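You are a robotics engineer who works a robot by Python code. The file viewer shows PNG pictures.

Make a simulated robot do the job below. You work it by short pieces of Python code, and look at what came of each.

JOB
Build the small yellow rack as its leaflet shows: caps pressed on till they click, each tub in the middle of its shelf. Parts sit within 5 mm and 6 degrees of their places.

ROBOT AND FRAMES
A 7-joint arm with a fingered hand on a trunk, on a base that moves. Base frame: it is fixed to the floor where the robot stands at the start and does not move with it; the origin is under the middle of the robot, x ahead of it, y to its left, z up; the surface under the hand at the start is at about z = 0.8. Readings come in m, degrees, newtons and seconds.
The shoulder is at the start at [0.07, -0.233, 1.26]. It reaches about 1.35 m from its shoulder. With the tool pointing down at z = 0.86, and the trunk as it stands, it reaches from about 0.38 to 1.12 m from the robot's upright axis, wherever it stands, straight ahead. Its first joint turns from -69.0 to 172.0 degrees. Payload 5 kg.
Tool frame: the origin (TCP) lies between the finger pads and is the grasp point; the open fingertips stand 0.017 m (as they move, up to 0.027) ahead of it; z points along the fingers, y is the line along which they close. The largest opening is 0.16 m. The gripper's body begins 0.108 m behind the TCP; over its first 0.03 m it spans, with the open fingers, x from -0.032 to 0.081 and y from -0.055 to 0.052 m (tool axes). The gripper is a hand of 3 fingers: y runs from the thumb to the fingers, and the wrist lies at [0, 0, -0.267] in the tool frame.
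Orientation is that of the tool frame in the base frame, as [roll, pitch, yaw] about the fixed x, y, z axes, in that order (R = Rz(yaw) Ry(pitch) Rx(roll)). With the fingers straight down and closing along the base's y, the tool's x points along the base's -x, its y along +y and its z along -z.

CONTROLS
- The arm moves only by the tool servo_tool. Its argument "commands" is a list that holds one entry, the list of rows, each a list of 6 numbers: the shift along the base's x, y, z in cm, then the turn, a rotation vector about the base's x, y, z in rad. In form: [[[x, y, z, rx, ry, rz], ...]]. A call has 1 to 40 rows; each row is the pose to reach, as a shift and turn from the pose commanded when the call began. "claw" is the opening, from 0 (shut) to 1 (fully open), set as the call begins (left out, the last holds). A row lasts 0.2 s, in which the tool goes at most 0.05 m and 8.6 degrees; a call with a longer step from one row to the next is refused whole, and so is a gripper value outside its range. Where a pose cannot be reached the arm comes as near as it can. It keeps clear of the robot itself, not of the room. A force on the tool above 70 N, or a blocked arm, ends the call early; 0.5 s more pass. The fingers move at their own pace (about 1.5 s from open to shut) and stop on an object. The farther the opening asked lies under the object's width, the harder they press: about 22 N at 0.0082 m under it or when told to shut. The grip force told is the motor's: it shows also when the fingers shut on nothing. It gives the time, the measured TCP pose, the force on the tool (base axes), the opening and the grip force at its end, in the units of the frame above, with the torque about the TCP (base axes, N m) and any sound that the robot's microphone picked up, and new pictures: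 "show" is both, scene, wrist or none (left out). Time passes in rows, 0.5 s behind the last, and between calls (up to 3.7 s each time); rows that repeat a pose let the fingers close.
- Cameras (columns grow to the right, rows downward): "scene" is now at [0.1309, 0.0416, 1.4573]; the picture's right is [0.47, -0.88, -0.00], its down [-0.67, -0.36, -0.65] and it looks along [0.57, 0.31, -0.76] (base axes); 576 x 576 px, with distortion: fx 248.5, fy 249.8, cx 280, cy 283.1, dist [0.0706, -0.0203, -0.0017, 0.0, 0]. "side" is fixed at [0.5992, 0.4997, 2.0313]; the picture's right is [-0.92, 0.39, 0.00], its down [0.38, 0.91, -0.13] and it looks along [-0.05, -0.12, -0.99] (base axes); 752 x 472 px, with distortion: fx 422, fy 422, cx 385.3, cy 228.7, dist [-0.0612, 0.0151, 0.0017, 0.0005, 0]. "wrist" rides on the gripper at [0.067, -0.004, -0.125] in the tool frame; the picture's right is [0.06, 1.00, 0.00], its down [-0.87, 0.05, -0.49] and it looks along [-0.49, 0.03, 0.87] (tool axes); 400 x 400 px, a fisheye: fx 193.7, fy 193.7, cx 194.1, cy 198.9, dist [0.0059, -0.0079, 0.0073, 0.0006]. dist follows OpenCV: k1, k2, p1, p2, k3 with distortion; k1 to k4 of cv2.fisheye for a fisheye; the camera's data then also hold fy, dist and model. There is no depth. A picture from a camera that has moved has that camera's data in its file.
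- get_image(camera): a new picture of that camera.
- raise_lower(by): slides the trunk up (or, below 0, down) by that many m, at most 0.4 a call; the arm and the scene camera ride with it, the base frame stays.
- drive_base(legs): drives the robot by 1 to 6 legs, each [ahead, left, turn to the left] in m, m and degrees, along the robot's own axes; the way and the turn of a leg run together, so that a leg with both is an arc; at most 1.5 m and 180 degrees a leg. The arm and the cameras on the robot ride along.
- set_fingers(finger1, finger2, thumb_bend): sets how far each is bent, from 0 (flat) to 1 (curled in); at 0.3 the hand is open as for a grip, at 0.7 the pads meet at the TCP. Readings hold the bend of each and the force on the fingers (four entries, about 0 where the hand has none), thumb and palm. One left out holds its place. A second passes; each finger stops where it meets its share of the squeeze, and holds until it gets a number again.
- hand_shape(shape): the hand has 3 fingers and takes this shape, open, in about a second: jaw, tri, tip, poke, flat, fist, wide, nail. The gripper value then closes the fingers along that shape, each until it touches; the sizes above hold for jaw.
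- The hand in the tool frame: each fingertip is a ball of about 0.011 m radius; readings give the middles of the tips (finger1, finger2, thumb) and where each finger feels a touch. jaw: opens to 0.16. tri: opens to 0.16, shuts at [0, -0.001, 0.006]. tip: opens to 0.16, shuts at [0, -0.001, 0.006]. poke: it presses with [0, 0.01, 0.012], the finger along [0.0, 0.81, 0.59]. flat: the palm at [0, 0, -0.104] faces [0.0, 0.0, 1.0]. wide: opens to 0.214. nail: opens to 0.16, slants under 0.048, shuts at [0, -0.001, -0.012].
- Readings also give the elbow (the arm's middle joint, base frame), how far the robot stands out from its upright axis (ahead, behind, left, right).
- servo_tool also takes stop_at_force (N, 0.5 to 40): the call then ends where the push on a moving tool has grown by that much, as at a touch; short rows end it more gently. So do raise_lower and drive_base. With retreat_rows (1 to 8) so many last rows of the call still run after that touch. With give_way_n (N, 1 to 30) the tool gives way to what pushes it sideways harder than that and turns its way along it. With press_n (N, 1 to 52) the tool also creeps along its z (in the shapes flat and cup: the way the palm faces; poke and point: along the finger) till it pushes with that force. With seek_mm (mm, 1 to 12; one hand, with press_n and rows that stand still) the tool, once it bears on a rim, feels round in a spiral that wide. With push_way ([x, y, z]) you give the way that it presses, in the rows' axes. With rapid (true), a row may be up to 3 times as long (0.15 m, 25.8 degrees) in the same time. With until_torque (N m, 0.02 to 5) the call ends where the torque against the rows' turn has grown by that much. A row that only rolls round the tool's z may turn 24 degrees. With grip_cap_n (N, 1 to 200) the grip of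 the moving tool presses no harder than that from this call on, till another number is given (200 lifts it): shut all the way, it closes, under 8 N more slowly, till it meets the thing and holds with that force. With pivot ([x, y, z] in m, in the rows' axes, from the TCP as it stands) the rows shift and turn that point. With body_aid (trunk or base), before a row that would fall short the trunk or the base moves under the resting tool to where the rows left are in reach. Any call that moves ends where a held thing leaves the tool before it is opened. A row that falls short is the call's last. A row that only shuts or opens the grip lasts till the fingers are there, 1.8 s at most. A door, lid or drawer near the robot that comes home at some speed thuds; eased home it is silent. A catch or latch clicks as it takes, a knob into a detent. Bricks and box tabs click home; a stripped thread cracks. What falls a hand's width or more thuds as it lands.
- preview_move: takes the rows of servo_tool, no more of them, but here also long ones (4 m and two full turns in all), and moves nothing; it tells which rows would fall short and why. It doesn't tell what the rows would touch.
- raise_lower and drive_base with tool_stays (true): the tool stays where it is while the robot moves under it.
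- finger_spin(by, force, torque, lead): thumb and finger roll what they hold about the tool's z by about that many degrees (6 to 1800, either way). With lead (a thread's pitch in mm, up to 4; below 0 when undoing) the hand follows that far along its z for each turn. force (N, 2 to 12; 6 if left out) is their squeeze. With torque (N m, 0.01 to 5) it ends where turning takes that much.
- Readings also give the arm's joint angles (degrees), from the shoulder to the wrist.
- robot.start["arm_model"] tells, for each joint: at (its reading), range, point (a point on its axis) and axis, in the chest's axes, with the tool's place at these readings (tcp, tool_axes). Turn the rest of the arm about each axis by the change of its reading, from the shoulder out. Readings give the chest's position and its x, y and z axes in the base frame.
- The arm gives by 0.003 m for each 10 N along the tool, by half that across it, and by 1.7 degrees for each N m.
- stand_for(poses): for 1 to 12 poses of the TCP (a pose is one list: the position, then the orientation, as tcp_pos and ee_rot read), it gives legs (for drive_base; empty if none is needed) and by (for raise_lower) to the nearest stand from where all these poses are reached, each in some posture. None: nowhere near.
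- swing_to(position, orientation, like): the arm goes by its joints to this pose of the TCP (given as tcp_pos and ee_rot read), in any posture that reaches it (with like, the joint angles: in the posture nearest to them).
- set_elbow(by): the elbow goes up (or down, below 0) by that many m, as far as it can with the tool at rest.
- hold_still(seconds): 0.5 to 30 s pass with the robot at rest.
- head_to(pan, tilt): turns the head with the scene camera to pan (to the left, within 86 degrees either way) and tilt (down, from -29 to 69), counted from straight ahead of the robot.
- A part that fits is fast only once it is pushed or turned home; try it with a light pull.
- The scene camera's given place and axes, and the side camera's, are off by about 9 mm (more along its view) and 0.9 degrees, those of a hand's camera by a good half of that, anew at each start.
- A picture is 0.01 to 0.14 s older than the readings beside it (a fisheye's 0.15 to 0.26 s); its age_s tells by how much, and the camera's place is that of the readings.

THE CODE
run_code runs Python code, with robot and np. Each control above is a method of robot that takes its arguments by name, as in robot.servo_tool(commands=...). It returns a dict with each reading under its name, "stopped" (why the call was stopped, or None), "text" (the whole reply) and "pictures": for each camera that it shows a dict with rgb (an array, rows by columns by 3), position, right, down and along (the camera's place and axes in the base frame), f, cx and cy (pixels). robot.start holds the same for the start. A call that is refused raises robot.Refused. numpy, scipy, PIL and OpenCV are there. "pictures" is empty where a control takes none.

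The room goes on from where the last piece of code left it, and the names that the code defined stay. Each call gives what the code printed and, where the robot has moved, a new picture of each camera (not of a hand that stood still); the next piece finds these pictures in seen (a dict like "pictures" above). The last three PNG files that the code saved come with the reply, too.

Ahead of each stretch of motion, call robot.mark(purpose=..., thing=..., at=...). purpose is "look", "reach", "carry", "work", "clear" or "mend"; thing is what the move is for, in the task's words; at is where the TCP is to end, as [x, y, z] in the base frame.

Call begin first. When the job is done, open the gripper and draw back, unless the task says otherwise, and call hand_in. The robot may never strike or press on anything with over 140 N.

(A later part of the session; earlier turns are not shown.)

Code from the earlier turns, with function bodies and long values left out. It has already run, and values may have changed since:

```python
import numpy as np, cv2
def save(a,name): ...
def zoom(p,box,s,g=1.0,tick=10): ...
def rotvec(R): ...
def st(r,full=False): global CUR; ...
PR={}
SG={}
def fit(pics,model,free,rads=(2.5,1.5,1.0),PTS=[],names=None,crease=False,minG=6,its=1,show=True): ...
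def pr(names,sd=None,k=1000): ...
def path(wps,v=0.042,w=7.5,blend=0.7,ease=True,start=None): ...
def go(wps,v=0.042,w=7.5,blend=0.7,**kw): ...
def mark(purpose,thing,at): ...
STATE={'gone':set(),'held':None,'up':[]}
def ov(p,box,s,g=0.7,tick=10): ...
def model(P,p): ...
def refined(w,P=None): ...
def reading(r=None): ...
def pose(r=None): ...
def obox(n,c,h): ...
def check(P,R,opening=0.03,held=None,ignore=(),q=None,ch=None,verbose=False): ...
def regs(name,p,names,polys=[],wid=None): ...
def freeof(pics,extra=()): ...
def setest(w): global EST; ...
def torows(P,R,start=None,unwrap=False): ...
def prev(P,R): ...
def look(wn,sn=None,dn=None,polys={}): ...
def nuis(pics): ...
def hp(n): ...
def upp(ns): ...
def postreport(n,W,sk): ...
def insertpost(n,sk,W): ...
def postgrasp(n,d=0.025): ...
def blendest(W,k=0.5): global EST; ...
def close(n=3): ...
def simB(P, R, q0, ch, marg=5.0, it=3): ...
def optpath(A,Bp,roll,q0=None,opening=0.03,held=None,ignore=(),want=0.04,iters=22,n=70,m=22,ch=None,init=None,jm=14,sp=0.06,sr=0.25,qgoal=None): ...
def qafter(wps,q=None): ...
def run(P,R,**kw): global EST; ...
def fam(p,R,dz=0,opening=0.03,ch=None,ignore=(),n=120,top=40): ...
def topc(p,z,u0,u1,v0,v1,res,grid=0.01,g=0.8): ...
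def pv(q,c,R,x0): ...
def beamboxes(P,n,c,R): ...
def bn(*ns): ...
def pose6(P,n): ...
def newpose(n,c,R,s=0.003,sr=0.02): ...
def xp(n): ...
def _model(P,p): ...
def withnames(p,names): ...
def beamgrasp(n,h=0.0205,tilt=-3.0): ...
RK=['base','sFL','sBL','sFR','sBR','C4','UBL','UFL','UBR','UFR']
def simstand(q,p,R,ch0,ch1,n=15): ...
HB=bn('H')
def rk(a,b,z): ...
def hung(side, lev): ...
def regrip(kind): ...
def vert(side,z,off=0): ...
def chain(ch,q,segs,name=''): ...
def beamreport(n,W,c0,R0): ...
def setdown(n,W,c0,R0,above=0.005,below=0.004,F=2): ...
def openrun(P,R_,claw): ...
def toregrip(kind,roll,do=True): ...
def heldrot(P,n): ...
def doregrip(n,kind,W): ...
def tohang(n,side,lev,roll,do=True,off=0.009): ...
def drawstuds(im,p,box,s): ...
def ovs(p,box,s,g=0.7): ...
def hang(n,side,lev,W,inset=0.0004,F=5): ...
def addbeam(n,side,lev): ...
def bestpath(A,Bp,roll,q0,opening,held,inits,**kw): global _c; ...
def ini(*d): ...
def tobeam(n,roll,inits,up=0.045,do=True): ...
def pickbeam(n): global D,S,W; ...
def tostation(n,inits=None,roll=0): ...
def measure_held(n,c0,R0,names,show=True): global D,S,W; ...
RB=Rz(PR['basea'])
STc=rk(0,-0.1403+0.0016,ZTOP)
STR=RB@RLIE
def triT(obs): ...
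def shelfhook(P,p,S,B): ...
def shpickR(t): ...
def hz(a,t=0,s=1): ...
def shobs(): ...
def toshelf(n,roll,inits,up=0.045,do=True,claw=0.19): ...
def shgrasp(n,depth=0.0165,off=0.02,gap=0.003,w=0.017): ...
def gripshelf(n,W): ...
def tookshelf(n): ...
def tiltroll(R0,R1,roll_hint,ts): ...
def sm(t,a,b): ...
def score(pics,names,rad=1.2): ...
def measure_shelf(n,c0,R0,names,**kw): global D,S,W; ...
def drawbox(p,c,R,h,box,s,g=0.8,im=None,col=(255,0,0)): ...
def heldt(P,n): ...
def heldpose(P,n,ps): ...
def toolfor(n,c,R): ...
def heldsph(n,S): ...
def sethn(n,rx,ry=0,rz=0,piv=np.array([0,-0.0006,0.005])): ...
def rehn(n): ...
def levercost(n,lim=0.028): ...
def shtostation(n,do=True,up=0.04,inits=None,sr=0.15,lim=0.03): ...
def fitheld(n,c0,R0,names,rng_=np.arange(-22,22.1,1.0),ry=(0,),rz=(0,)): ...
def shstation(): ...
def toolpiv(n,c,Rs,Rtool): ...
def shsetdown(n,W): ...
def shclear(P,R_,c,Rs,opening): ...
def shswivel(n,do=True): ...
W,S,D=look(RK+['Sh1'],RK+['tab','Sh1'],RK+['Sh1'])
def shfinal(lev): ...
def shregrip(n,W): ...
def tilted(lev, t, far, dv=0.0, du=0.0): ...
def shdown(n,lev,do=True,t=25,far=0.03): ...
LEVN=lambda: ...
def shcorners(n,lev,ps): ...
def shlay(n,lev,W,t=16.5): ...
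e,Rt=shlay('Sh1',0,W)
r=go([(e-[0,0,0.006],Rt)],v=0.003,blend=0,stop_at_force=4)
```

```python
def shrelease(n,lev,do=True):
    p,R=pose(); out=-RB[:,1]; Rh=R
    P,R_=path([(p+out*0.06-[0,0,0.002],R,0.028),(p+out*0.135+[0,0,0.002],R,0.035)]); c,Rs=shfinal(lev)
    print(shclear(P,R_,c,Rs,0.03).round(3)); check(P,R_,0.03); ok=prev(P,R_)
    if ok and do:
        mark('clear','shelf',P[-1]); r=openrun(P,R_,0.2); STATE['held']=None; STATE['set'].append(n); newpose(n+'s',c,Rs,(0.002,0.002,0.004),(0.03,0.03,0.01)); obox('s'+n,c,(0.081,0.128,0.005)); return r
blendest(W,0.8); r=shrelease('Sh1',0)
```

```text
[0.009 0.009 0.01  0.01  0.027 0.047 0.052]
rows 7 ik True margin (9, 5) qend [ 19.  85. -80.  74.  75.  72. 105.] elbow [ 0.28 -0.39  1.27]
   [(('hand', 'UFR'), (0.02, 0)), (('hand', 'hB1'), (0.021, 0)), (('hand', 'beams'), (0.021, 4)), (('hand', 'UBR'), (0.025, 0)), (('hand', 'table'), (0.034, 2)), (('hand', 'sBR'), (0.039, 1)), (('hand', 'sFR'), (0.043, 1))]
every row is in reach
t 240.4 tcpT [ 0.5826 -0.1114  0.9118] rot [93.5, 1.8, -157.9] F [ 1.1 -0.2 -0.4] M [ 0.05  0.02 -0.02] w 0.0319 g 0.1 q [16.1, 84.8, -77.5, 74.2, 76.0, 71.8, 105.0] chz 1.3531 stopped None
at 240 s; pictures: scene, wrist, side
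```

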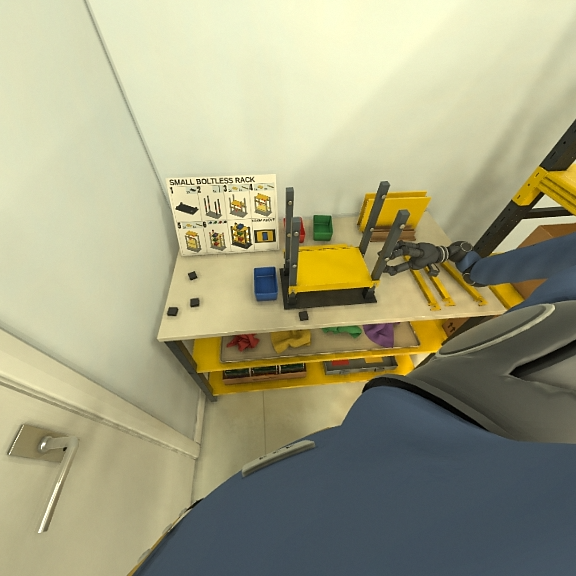

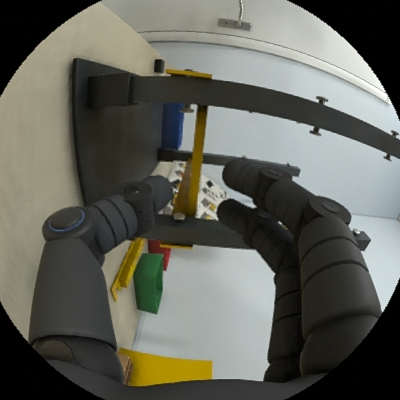

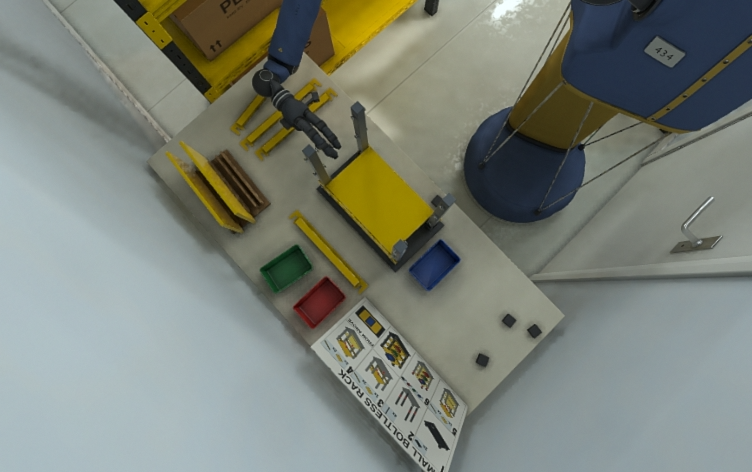

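```python
def shverify(n,lev):
    global W,S,D
    nm=RK+LEVN()+[n]; W,S,D=look(nm,nm+['tab'],nm); fr=nuis([W,S]); fit([W,S],model,fr,(3,2),show=False,minG=10); fr+=xp(n+'s')
    sd=fit([W,S,D],model,fr,(2,1.5,1,1),show=False,minG=8,crease=True); pr(fr,sd); c,R=pose6(PR,n+'s'); c0,R0=shfinal(lev); print('offset mm',(RB.T@(c-c0)*1000).round(1),np.degrees(rotvec(R@R0.T)).round(2))
shverify('Sh1',0)
save(np.hstack([ov(W,(145,55,235,260),5,0.7),zoom(W,(145,55,235,260),5,0.7)]),'a.png'); save(np.hstack([ov(D,(305,125,460,280),5,0.8),zoom(D,(305,125,460,280),5,1.0)]),'b.png')
```

```text
W50_0=-1.4±0.4  W50_1=0.3±0.2  W50_2=-1.0±0.2  W50_3=0.2±0.7  W50_4=-1.3±0.9  W50_5=0.3±0.7  S50_0=0.0±0.4  S50_1=-0.1±0.4  S50_2=-0.1±0.4  S50_3=0.5±0.5  S50_4=0.3±0.5  S50_5=0.3±0.6  Sh1sx0=579.1±0.3  Sh1sx1=79.9±0.2  Sh1sx2=908.3±0.2  Sh1sx3=8.2±1.6  Sh1sx4=-1.9±2.4  Sh1sx5=-0.9±3.4
offset mm [-2.8 -0.8  1.8] [ 0.47 -0.11 -0.05]
at 240 s; pictures: a.png, b.png
```

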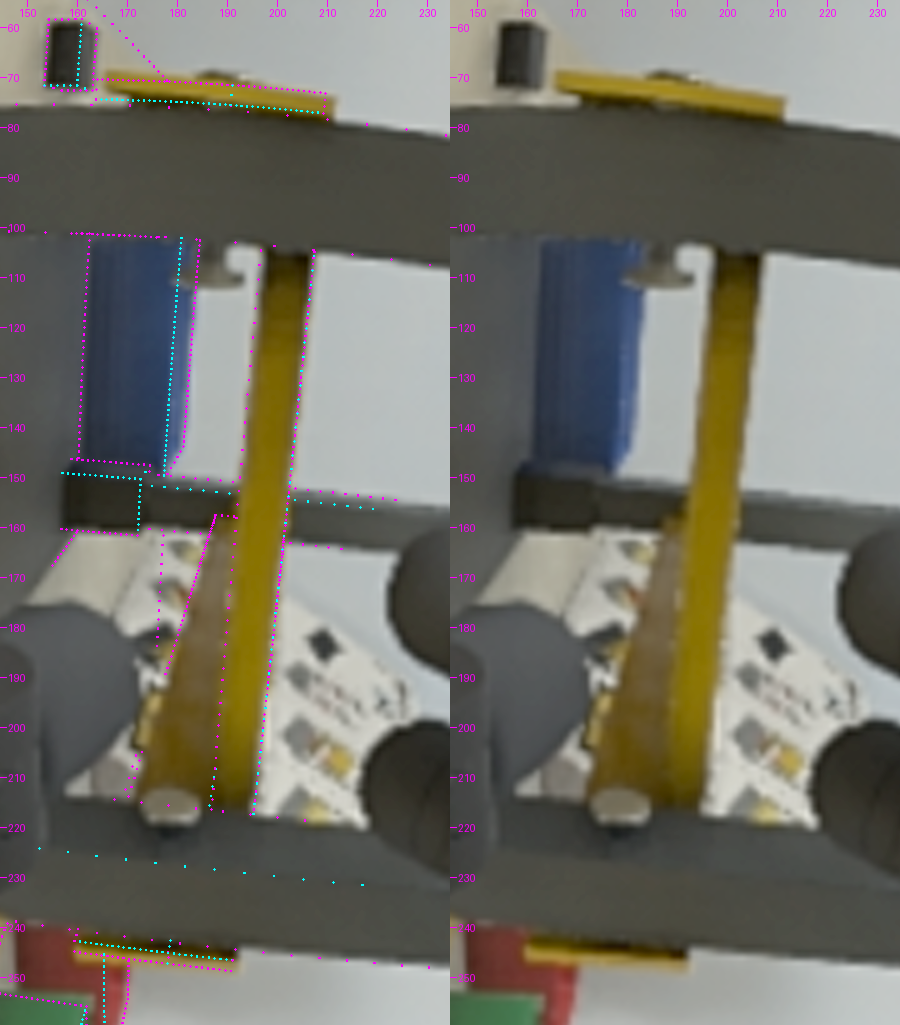

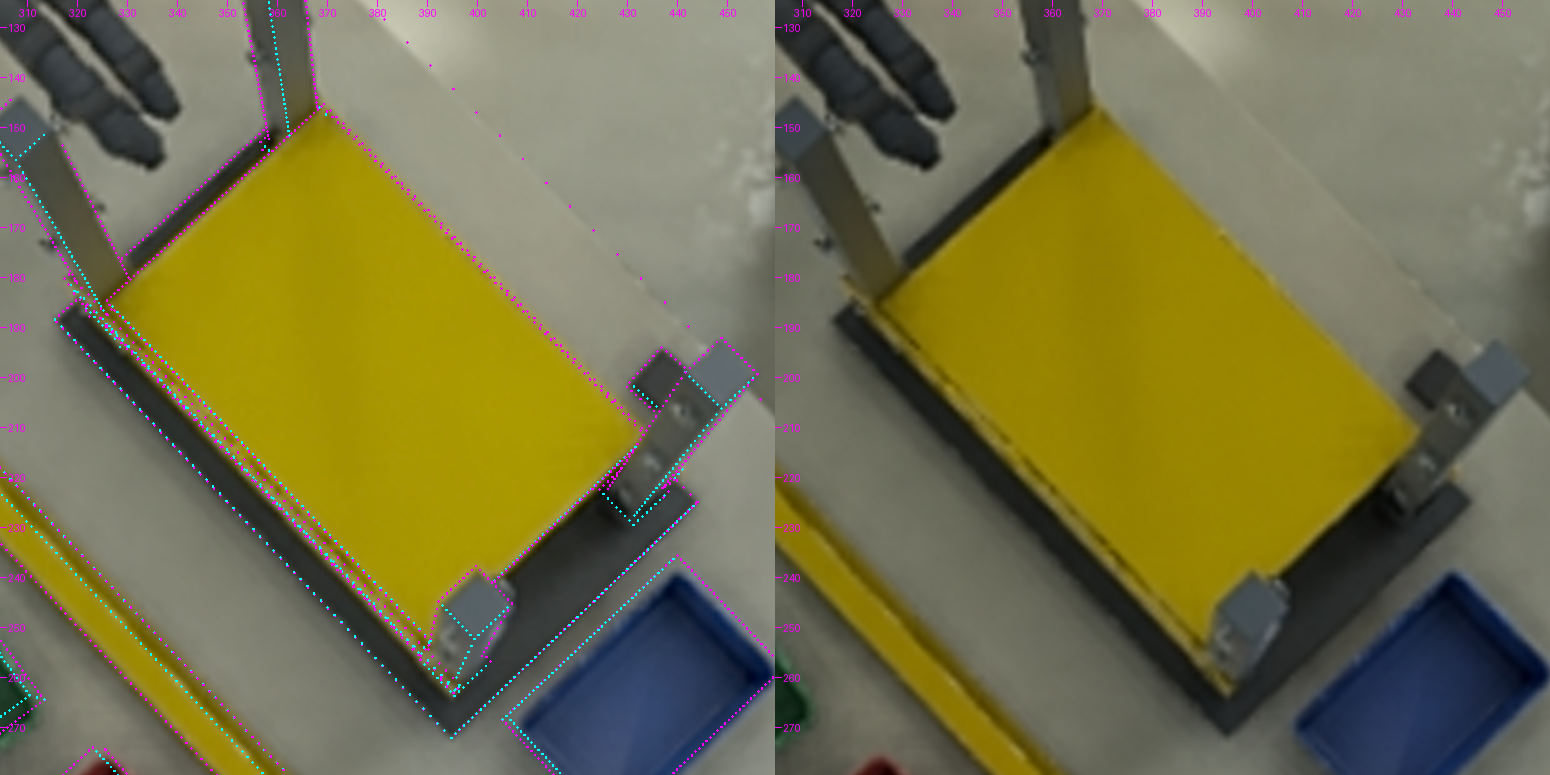

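```python
P,R_=tobeam('B3',-180,[ini((0,-0.03,0.06),(0,-0.02,0.08),(0,0,0.05)),ini((0,-0.0,0.1),(0,0.02,0.12),(0,0,0.08))],up=0,do=False); print(P[::2].round(3))
```

```text
costs [1.93, 1.93]
rows 25 ik True margin (10, 2) qend [ -42.  137.  -41.  105.    1.   16. -121.] elbow [ 0.44 -0.15  1.63]
   [(('hand', 'beams'), (0.025, 0)), (('hand', 'UFR'), (0.03, 2)), (('hand', 'table'), (0.04, 0)), (('hand', 'hB1'), (0.041, 4)), (('hand', 'UBR'), (0.042, 0)), (('hand', 'sSh1'), (0.051, 1)), (('hand', 'sBR'), (0.059, 1))]
every row is in reach
[[ 0.582 -0.111  0.912]
 [ 0.581 -0.114  0.911]
 [ 0.58  -0.119  0.91 ]
 [ 0.579 -0.126  0.908]
 [ 0.578 -0.135  0.905]
 [ 0.577 -0.147  0.902]
 [ 0.576 -0.16   0.898]
 [ 0.577 -0.176  0.895]
 [ 0.578 -0.194  0.892]
 [ 0.581 -0.215  0.89 ]
 [ 0.585 -0.238  0.888]
 [ 0.589 -0.262  0.885]
 [ 0.593 -0.282  0.88 ]]
at 240 s; pictures: scene, wrist, side
```

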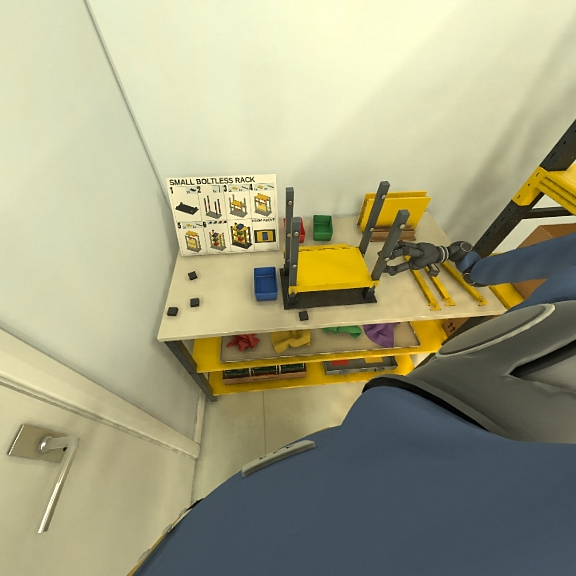

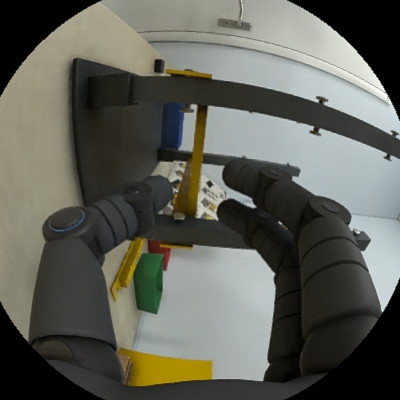

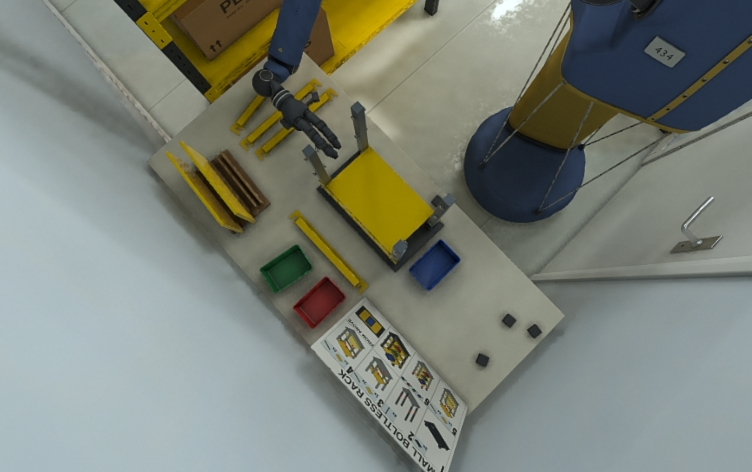

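```python
P=P+np.outer(np.sin(np.linspace(0,np.pi,len(P))),[0,-0.008,0.008])
mark('reach','beam',beamgrasp('B3',0.0195)[0]); r=run(P,R_,claw=0.25)
```

```text
t 246.8 tcpT [ 0.5925 -0.2859  0.8807] rot [177.0, 0.2, 21.0] F [-0.6  0.2 -0.4] M [-0.02 -0.02 -0.02] w 0.0396 g 0.0 q [-37.6, 134.2, -40.6, 105.2, -4.6, 16.3, -124.6] chz 1.3545 stopped None
at 247 s; pictures: scene, wrist, side
```

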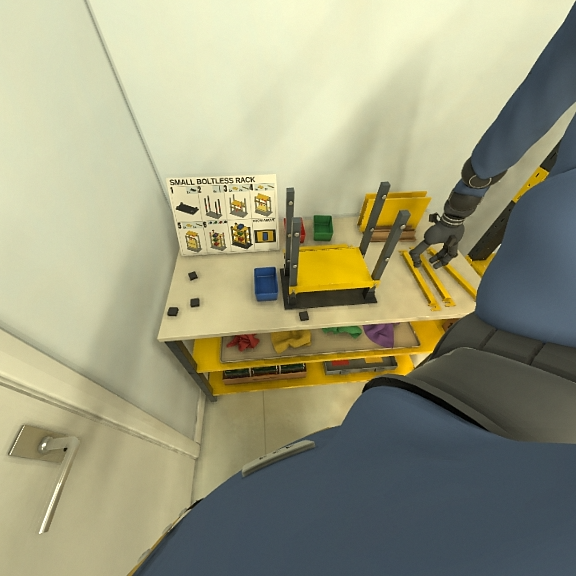

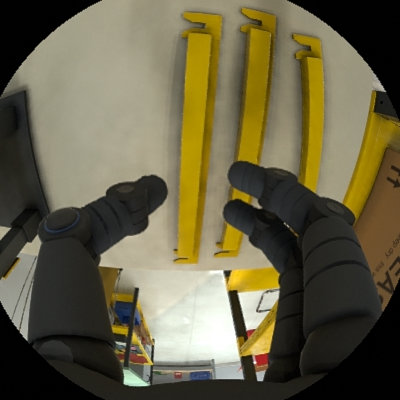

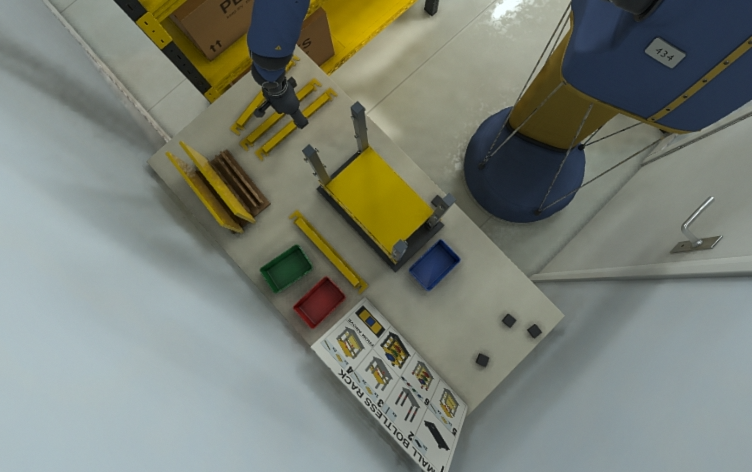

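```python
r=pickbeam('B3')
```

```text
W51_0=0.4±0.3  W51_1=-1.5±0.3  W51_2=-0.2±0.1  W51_3=-0.1±1.1  W51_4=0.1±0.9  W51_5=-1.1±0.7  S51_0=0.0±0.4  S51_1=-0.0±0.4  S51_2=-0.1±0.4  S51_3=-0.0±0.5  S51_4=0.1±0.5  S51_5=0.7±0.6  B3u=593.5±0.2  B3v=-284.1±0.2  B3a=-1.6±1.2
t 248.3 tcpT [ 0.5907 -0.2846  0.8261] rot [177.0, 0.2, 21.0] F [-0.1  0.6 -1.2] M [-0.01  0.04  0.  ] w 0.0304 g 0.0 q [-43.2, 130.4, -35.9, 102.8, -5.3, 13.4, -124.9] chz 1.3545 stopped None
   reading-est [-0.0028 -0.0008  0.0015] 0.35
t 250.0 tcpT [ 0.5911 -0.2849  0.8196] rot [177.2, 0.0, 21.0] F [-0.3  0.4  1.5] M [ 0.09 -0.    0.02] w 0.0296 g 0.1 q [-43.7, 130.0, -35.5, 102.5, -5.4, 13.2, -125.0] chz 1.3545 stopped stopped in row 6: the force on the tool changed by as much as was asked; the commanded pose now lies on the row's line, as far along as the tool got
t 250.5 tcpT [ 0.5911 -0.2845  0.8194] rot [177.2, 0.1, 21.0] F [ 0.7 -0.2  2.1] M [ 0.06 -0.02  0.04] w 0.03 g 0.1 q [-43.7, 130.0, -35.5, 102.5, -5.4, 13.2, -125.0] chz 1.3545 stopped None
t 251.6 tcpT [ 0.5912 -0.2845  0.8193] rot [177.0, 0.0, 20.9] F [1.  1.5 2.2] M [-0.04  0.04 -0.02] w 0.0187 g 22.4 q [-43.8, 130.1, -35.4, 102.6, -5.5, 13.0, -124.9] chz 1.3545 stopped None
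   mean force [-0.22, 0.01, 2.57]
  touch [[0.0177, 0.0176, 0.0176], [-0.0117, 0.0176, 0.0194], [-0.0003, -0.0115, 0.005]] [6.5, 7.4, 0.0, 0.0, 14.6, 0.0]
[[0.0146, 0.0197, 0.0056], [-0.0155, 0.02, 0.007], [0.0003, -0.02, 0.0042]]
at 252 s; pictures: scene, wrist, side, a.png
```

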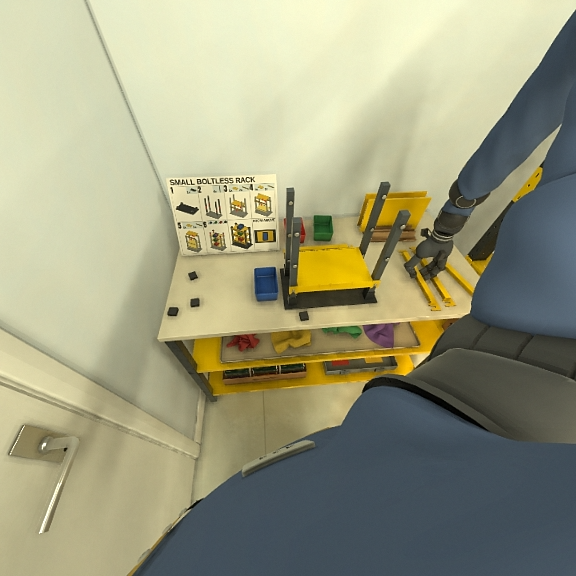

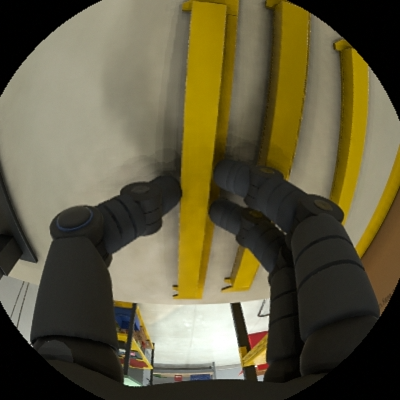

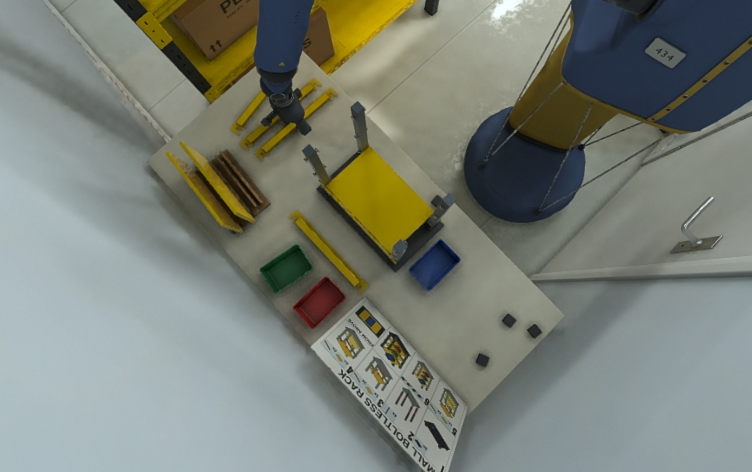

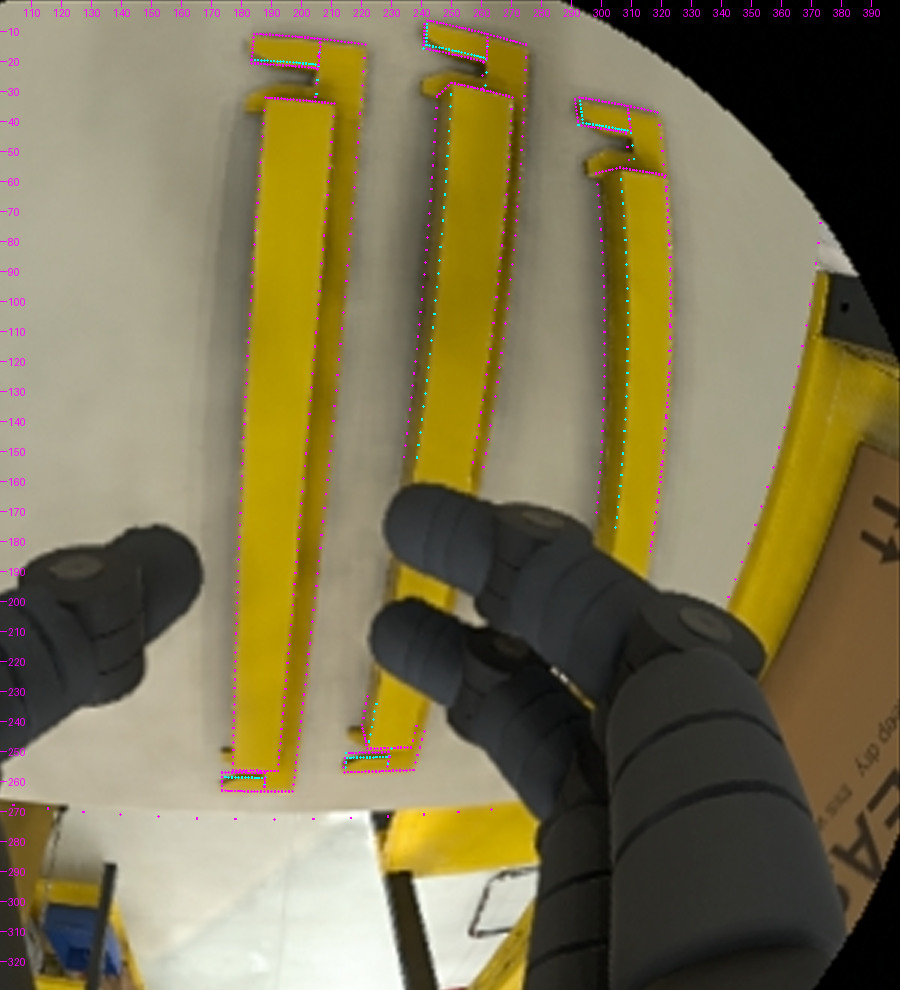

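```python
r=tostation('B3')
```

```text
rows 19 ik True margin (3, 2) qend [  -6.  143.  -16.  120.  -45.   32. -117.] elbow [ 0.23 -0.18  1.79]
   [(('held', 'beams'), (0.003, 0)), (('held', 'UBR'), (0.008, 18)), (('held', 'UFR'), (0.008, 18)), (('hand', 'beams'), (0.014, 0)), (('held', 'table'), (0.018, 0)), (('hand', 'table'), (0.029, 0)), (('hand', 'UFR'), (0.036, 18))]
every row is in reach
t 256.5 tcpT [ 0.5835 -0.0561  1.2024] rot [176.6, -0.4, 21.4] F [ 0.   0.  -2.3] M [-0.02  0.02 -0.02] w 0.0175 g 22.3 q [-2.3, 133.9, -9.6, 119.8, -59.0, 29.2, -120.6] chz 1.3549 stopped None
[[0.015, 0.0103, 0.0061], [-0.0143, 0.0101, 0.0083], [0.0005, -0.011, 0.0052]] [10.3, 13.2, 0.1, 0.1, 19.9, 0.0]
at 257 s; pictures: scene, wrist, side
```

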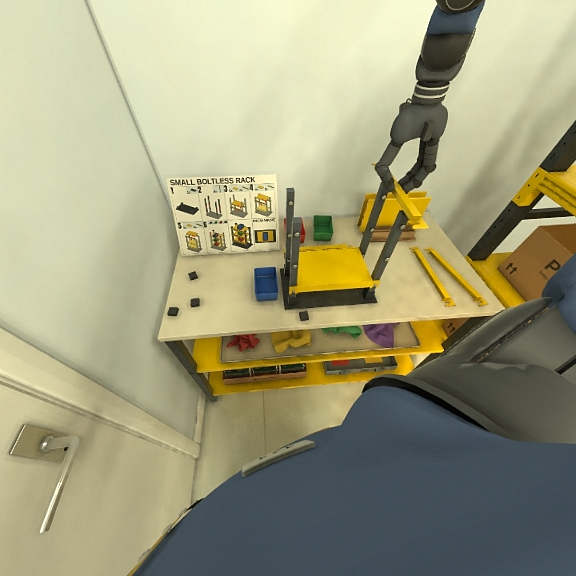

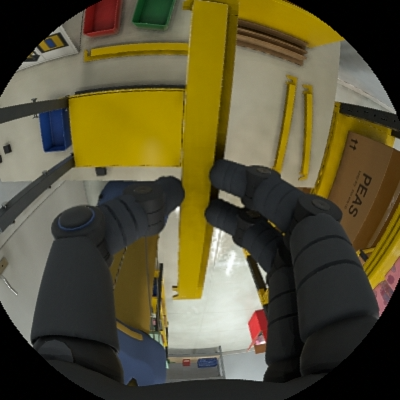

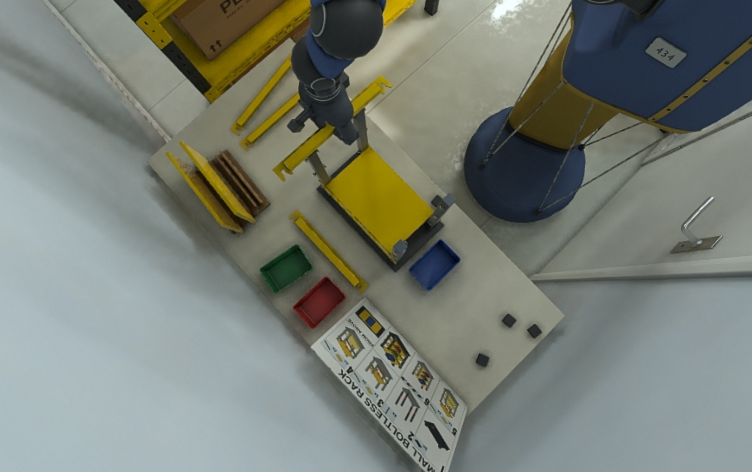

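```python
measure_held('B3',STc,STR,RK+HB)
```

```text
W52_0=-0.7±0.3  W52_1=-1.0±0.5  W52_2=1.0±0.5  W52_3=-0.4±0.8  W52_4=1.9±1.1  W52_5=-0.2±1.1  S52_0=-0.1±0.4  S52_1=-0.0±0.4  S52_2=0.1±0.4  S52_3=-0.1±0.5  S52_4=0.2±0.5  S52_5=0.7±0.6  B3h0=0.7±0.5  B3h1=-1.3±0.1  B3h2=18.4±0.4  B3h3=98.3±7.7  B3h4=1.5±3.5  B3h5=6.8±0.9
tool [ 0.5834 -0.0545  1.2004] rd [ 0.5835 -0.0561  1.2024] est [ 0.5832 -0.0573  1.2025]
beam-target mm (rack u,v,z) [ 1.1  3.7 14.4] rot deg [ 2.15 -0.31 -0.34]
at 257 s; pictures: a.png
```

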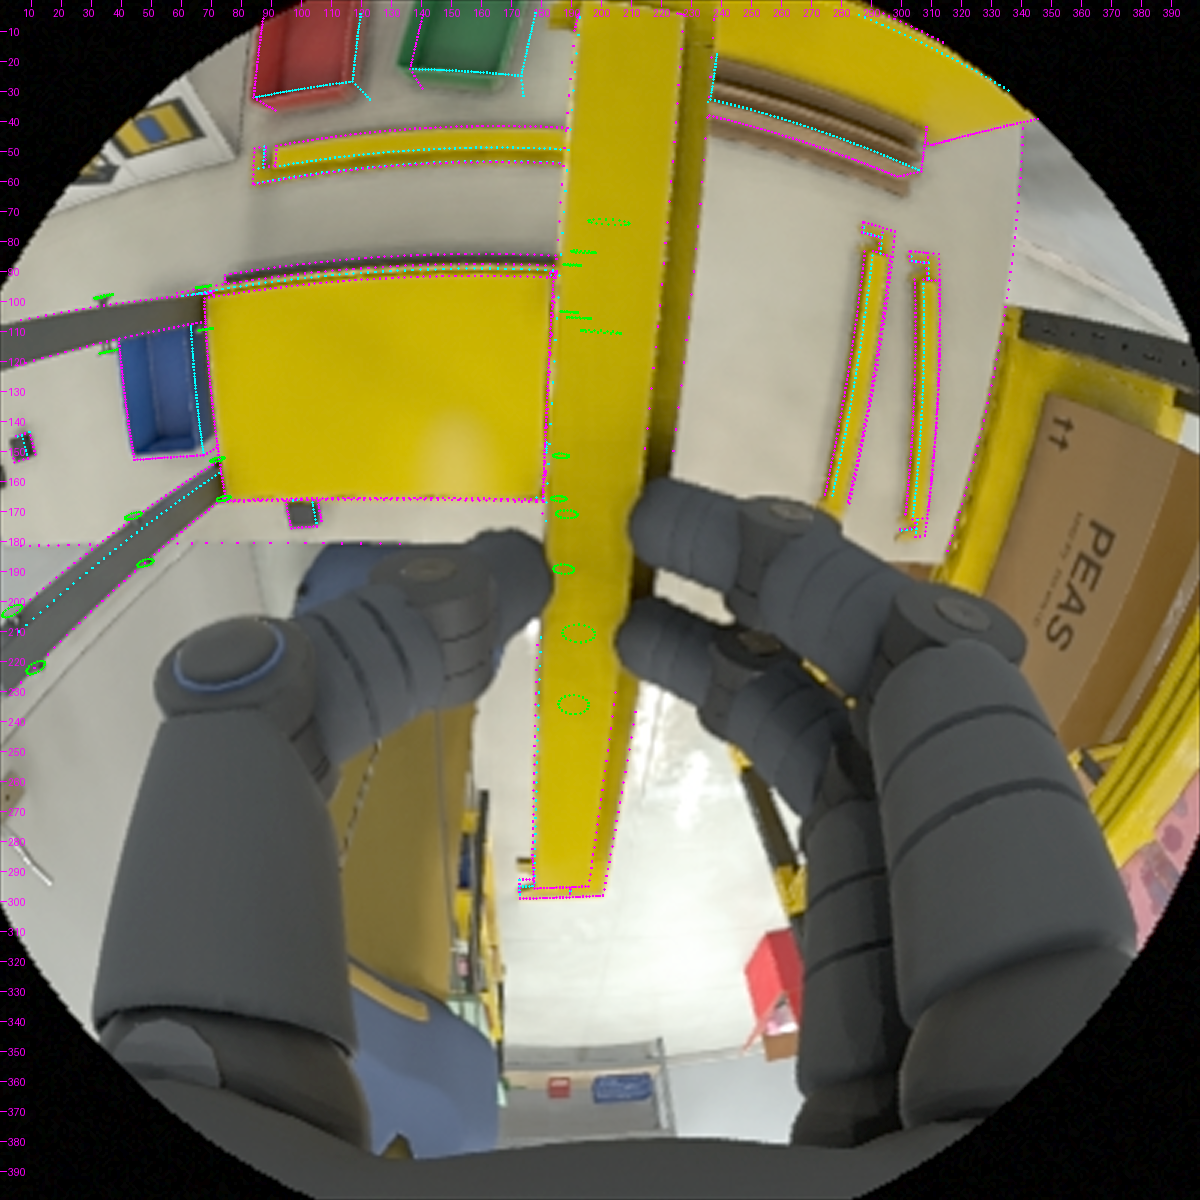

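```python
def afterset(n):
    STATE['held']=None; STATE['set'].append(n); newpose(n,STc,STR,(0.004,0.004,0.001),(0.005,0.005,0.03))
r=setdown('B3',W,STc,STR)
c,R=heldpose(PR,'B3',reading())
if r['stopped'] and abs(c[2]-STc[2])<0.004:
    r=toregrip('B',180); afterset('B3')
```

```text
t 257.6 tcpT [ 0.582  -0.0602  1.1925] rot [174.6, 0.2, 21.9] F [ 0.3  0.6 -0.8] M [-0.02  0.04  0.04] w 0.0175 g 22.3 q [-4.1, 134.5, -9.2, 120.1, -59.2, 28.0, -120.6] chz 1.3549 stopped None
   reading-est [-0.0005 -0.0027  0.0015] 0.31
t 259.1 tcpT [ 0.5843 -0.0594  1.1876] rot [174.6, 0.1, 21.9] F [ 0.6 -1.5 -1.2] M [-0.02 -0.02 -0.01] w 0.0175 g 21.8 q [-4.4, 134.1, -9.3, 120.2, -59.0, 27.4, -120.5] chz 1.3548 stopped stopped in row 5: the force on the tool changed by as much as was asked; the commanded pose now lies on the row's line, as far along as the tool got
  rest offset [ 1.8 -1.8  1.6] [[0.0168, 0.0102, 0.0068], [-0.0151, 0.0103, 0.0081], [0.0001, -0.0113, 0.0053]]
opt cost 1.77
rows 26 ik True margin (12, 2) qend [ 115.  112. -116.   96.  -41.   76.   46.] elbow [ 0.1  -0.45  1.26]
   [(('hand', 'onTop'), (0.012, 0)), (('hand', 'UFR'), (0.045, 0)), (('hand', 'UBR'), (0.045, 14))]
every row is in reach
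t 266.1 tcpT [ 0.5827 -0.1135  1.1745] rot [89.9, -0.4, -158.4] F [-0.4  0.1 -0.2] M [-0.01 -0.04  0.03] w 0.0402 g 0.0 q [102.6, 111.3, -112.4, 97.4, -20.1, 77.7, 59.6] chz 1.3556 stopped None
at 266 s; pictures: scene, wrist, side
```

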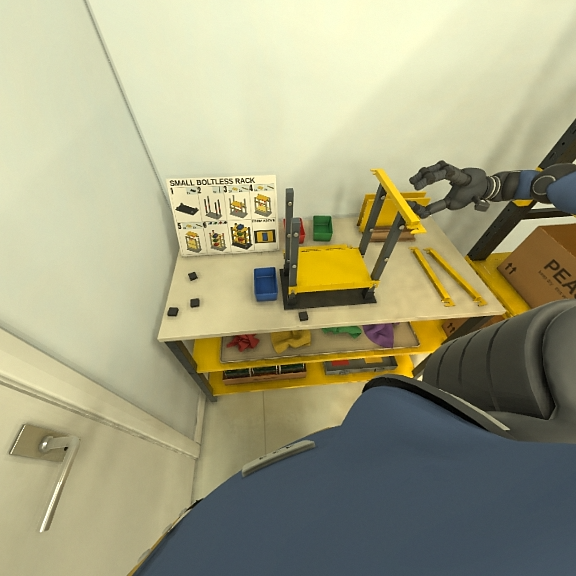

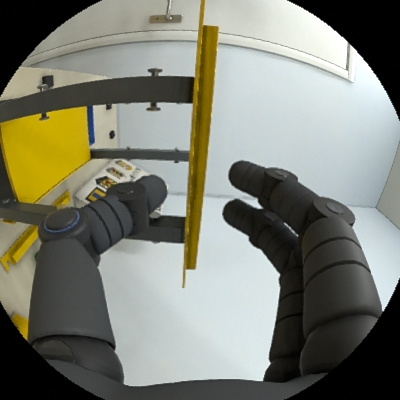

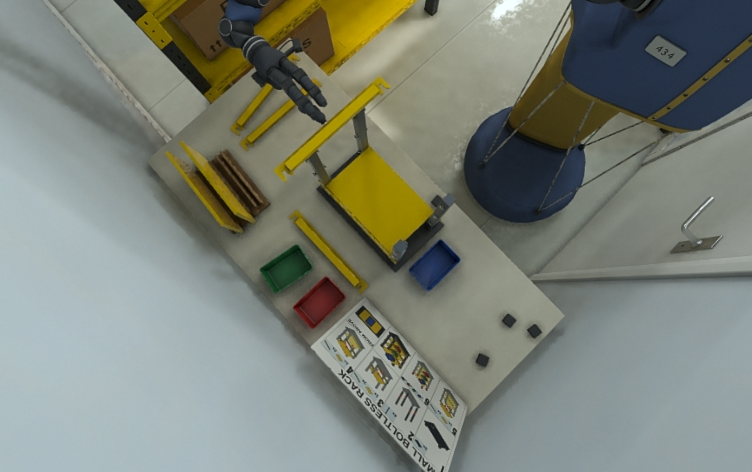

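```python
def lookset(n):
    global W,S,D
    nm=RK+[n+k for k in ('','l','p','m')]; W,S,D=look(nm,nm+['tab'],nm); fr=nuis([W,S])+xp(n)
    sd=fit([W,S,D],model,fr,(4,3,2,1.5,1.0),show=False,minG=10); pr(fr,sd); c,R=pose6(PR,n); print('vs station',((c-STc)*1000).round(1))
    return np.abs(c-STc).max()<0.007
if lookset('B3'):
    g,Rg=doregrip('B3','B',W)
    if 0.009<CUR['width']<0.017 and CUR['grip_force']>15: r=tohang('B3',+1,1,-90)
```

```text
W53_0=-0.0±0.3  W53_1=2.2±0.2  W53_2=0.3±0.3  W53_3=1.0±0.8  W53_4=2.1±1.2  W53_5=-5.3±1.0  S53_0=-0.1±0.4  S53_1=-0.0±0.4  S53_2=0.1±0.3  S53_3=-0.2±0.5  S53_4=0.2±0.5  S53_5=0.5±0.6  B3x0=582.8±0.3  B3x1=-58.5±0.1  B3x2=1166.8±0.2  B3x3=-1.1±4.1  B3x4=7.0±1.0  B3x5=0.1±1.6
vs station [-0.4 -0.5 -0.7]
t 267.3 tcpT [ 0.5838 -0.0643  1.1742] rot [90.5, -0.3, -158.8] F [-0.7 -0.4 -0.3] M [-0.03  0.01 -0.01] w 0.0339 g 0.0 q [103.5, 110.9, -113.8, 102.2, -15.3, 72.0, 64.0] chz 1.3539 stopped None
t 269.2 tcpT [ 0.5836 -0.0646  1.1745] rot [90.4, -0.2, -158.8] F [-0.4  0.6  1.5] M [ 0.04 -0.01  0.  ] w 0.0111 g 22.0 q [103.7, 110.9, -113.9, 102.2, -15.3, 72.0, 64.0] chz 1.3539 stopped None
   mean force [0.01, 0.15, 0.72]
  touch [[0.0152, 0.0089, 0.0051], [-0.0149, 0.0089, 0.006], [0.0, -0.0064, 0.004]] [10.0, 11.2, 0.1, 0.0, 19.2, 0.0]
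opt cost 1.52
rows 23 ik True margin (11, 5) qend [-35. 130.  14. 111. -53.  20. -20.] elbow [ 0.41 -0.19  1.63]
   [(('held', 'UBL'), (-0.012, 22)), (('held', 'UBR'), (-0.012, 22)), (('held', 'UFR'), (0.01, 0)), (('hand', 'UBR'), (0.037, 22)), (('hand', 'UFR'), (0.04, 0))]
every row is in reach
t 274.9 tcpT [0.6672 0.0821 1.0476] rot [-179.9, 0.1, -68.5] F [ 0.2 -0.2 -1.1] M [-0.01 -0.01  0.03] w 0.0108 g 22.0 q [-33.5, 130.0, 12.2, 112.5, -51.8, 19.6, -19.9] chz 1.3541 stopped None
at 275 s; pictures: scene, wrist, side
```

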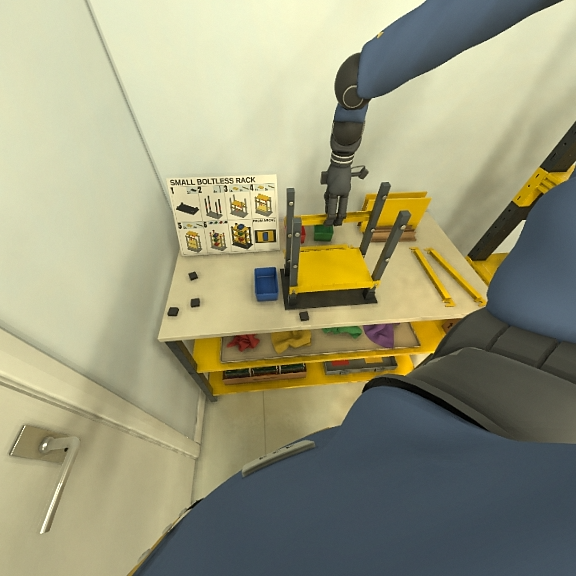

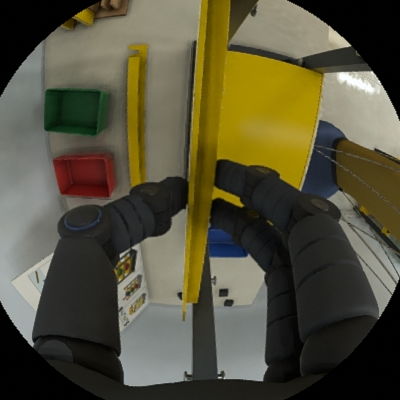

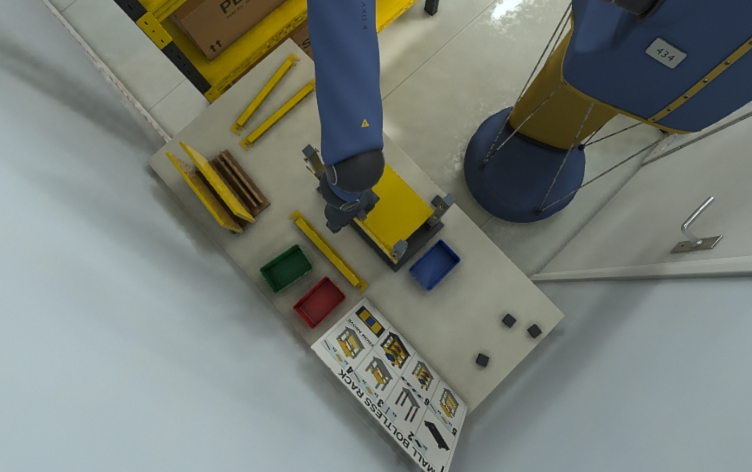

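```python
measure_held('B3',*hung(1,1),RK+HB)
```

```text
W54_0=-2.1±0.2  W54_1=-0.5±0.5  W54_2=0.5±0.6  W54_3=0.2±1.1  W54_4=-0.9±1.3  W54_5=0.4±0.9  S54_0=-0.1±0.4  S54_1=-0.0±0.4  S54_2=0.0±0.4  S54_3=-0.0±0.5  S54_4=0.2±0.5  S54_5=0.5±0.6  B3h0=-1.4±1.4  B3h1=-8.0±0.1  B3h2=6.5±0.7  B3h3=56.1±7.8  B3h4=-12.8±5.4  B3h5=-17.6±1.1
tool [0.669  0.084  1.0483] rd [0.6672 0.0821 1.0476] est [0.6684 0.0815 1.0475]
beam-target mm (rack u,v,z) [10.1  4.  30.3] rot deg [ 0.97 -3.19  1.15]
at 275 s; pictures: a.png
```

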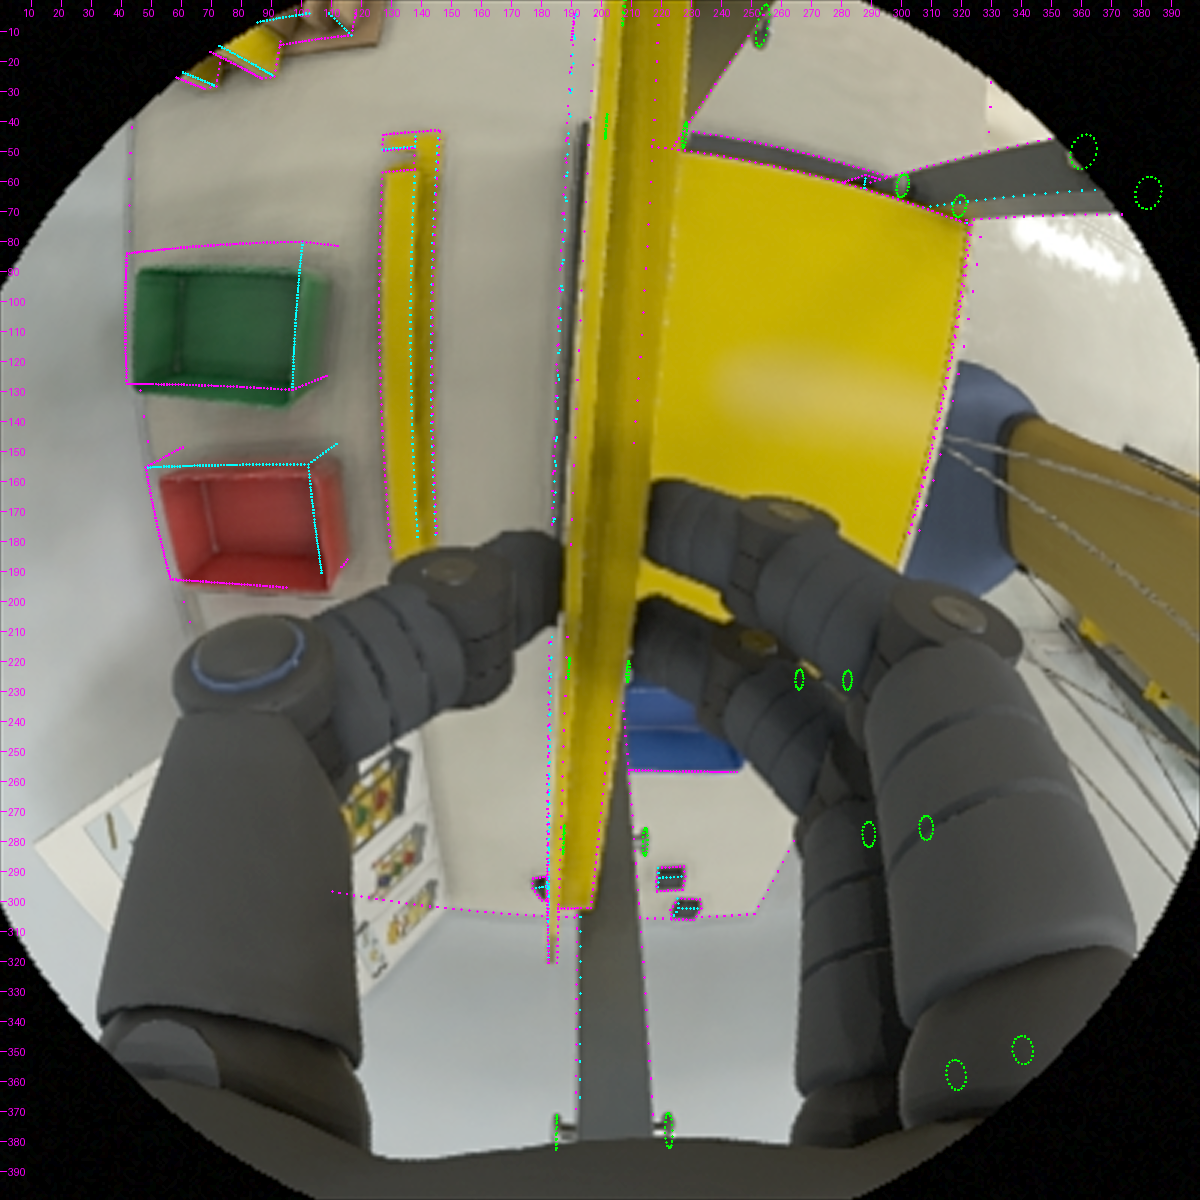

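```python
def refit_beam(n,c0,R0,box=(130,0,290,400)):
    sc=[]; base=[SG[f'{n}h{i}'][0] for i in range(6)]
    for h1 in np.arange(-0.003,0.0051,0.001):
        for h3 in (-0.12,-0.06,0.0,0.06):
            for h5 in (-0.015,0,0.015):
                for i,v in enumerate(base): PR[f'{n}h{i}']=v
                PR[n+'h1']+=h1; PR[n+'h3']+=h3; PR[n+'h5']+=h5; sc.append((score([W],HB),h1,h3,h5))
    sc.sort(reverse=True); print(np.round(sc[:4],3)); res=[]
    nu={k:PR[k] for k in nuis([W,S])}
    for s,h1,h3,h5 in sc[:3]:
        for i,v in enumerate(base): PR[f'{n}h{i}']=v
        PR.update(nu); PR[n+'h1']+=h1; PR[n+'h3']+=h3; PR[n+'h5']+=h5; fr=nuis([W,S])+hp(n)
        sd=fit([W,S,D],model,fr,(2,1.5,1.0),show=False,minG=8); res.append((score([W,S,D],HB,0.8),{k:PR[k] for k in fr},sd))
    print([round(r[0]) for r in res]); s,v,sd=max(res,key=lambda a:a[0]); PR.update(v); pr(fr,sd); beamreport(n,W,c0,R0); save(np.hstack([ovs(W,box,3),zoom(W,box,3,0.8)]),'a.png')
refit_beam('B3',*hung(1,1))
```

```text
[[148.771   0.003   0.      0.   ]
 [124.298   0.002   0.06    0.   ]
 [ 81.047   0.003   0.      0.015]
 [ 77.123   0.002   0.      0.   ]]
[208, 207, 233]
W54_0=-2.1±0.2  W54_1=-0.5±0.5  W54_2=0.6±0.5  W54_3=0.2±1.1  W54_4=-0.5±1.1  W54_5=0.3±0.8  S54_0=-0.1±0.4  S54_1=-0.0±0.4  S54_2=-0.0±0.4  S54_3=0.0±0.5  S54_4=0.2±0.5  S54_5=0.5±0.6  B3h0=0.1±1.1  B3h1=-4.9±0.1  B3h2=4.3±0.5  B3h3=4.4±4.5  B3h4=2.8±4.4  B3h5=1.9±0.6
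tool [0.6689 0.084  1.0482] rd [0.6672 0.0821 1.0476] est [0.6684 0.0815 1.0475]
beam-target mm (rack u,v,z) [ 6.9  2.4 32.4] rot deg [ 0.07 -0.21  0.05]
at 275 s; pictures: a.png
```

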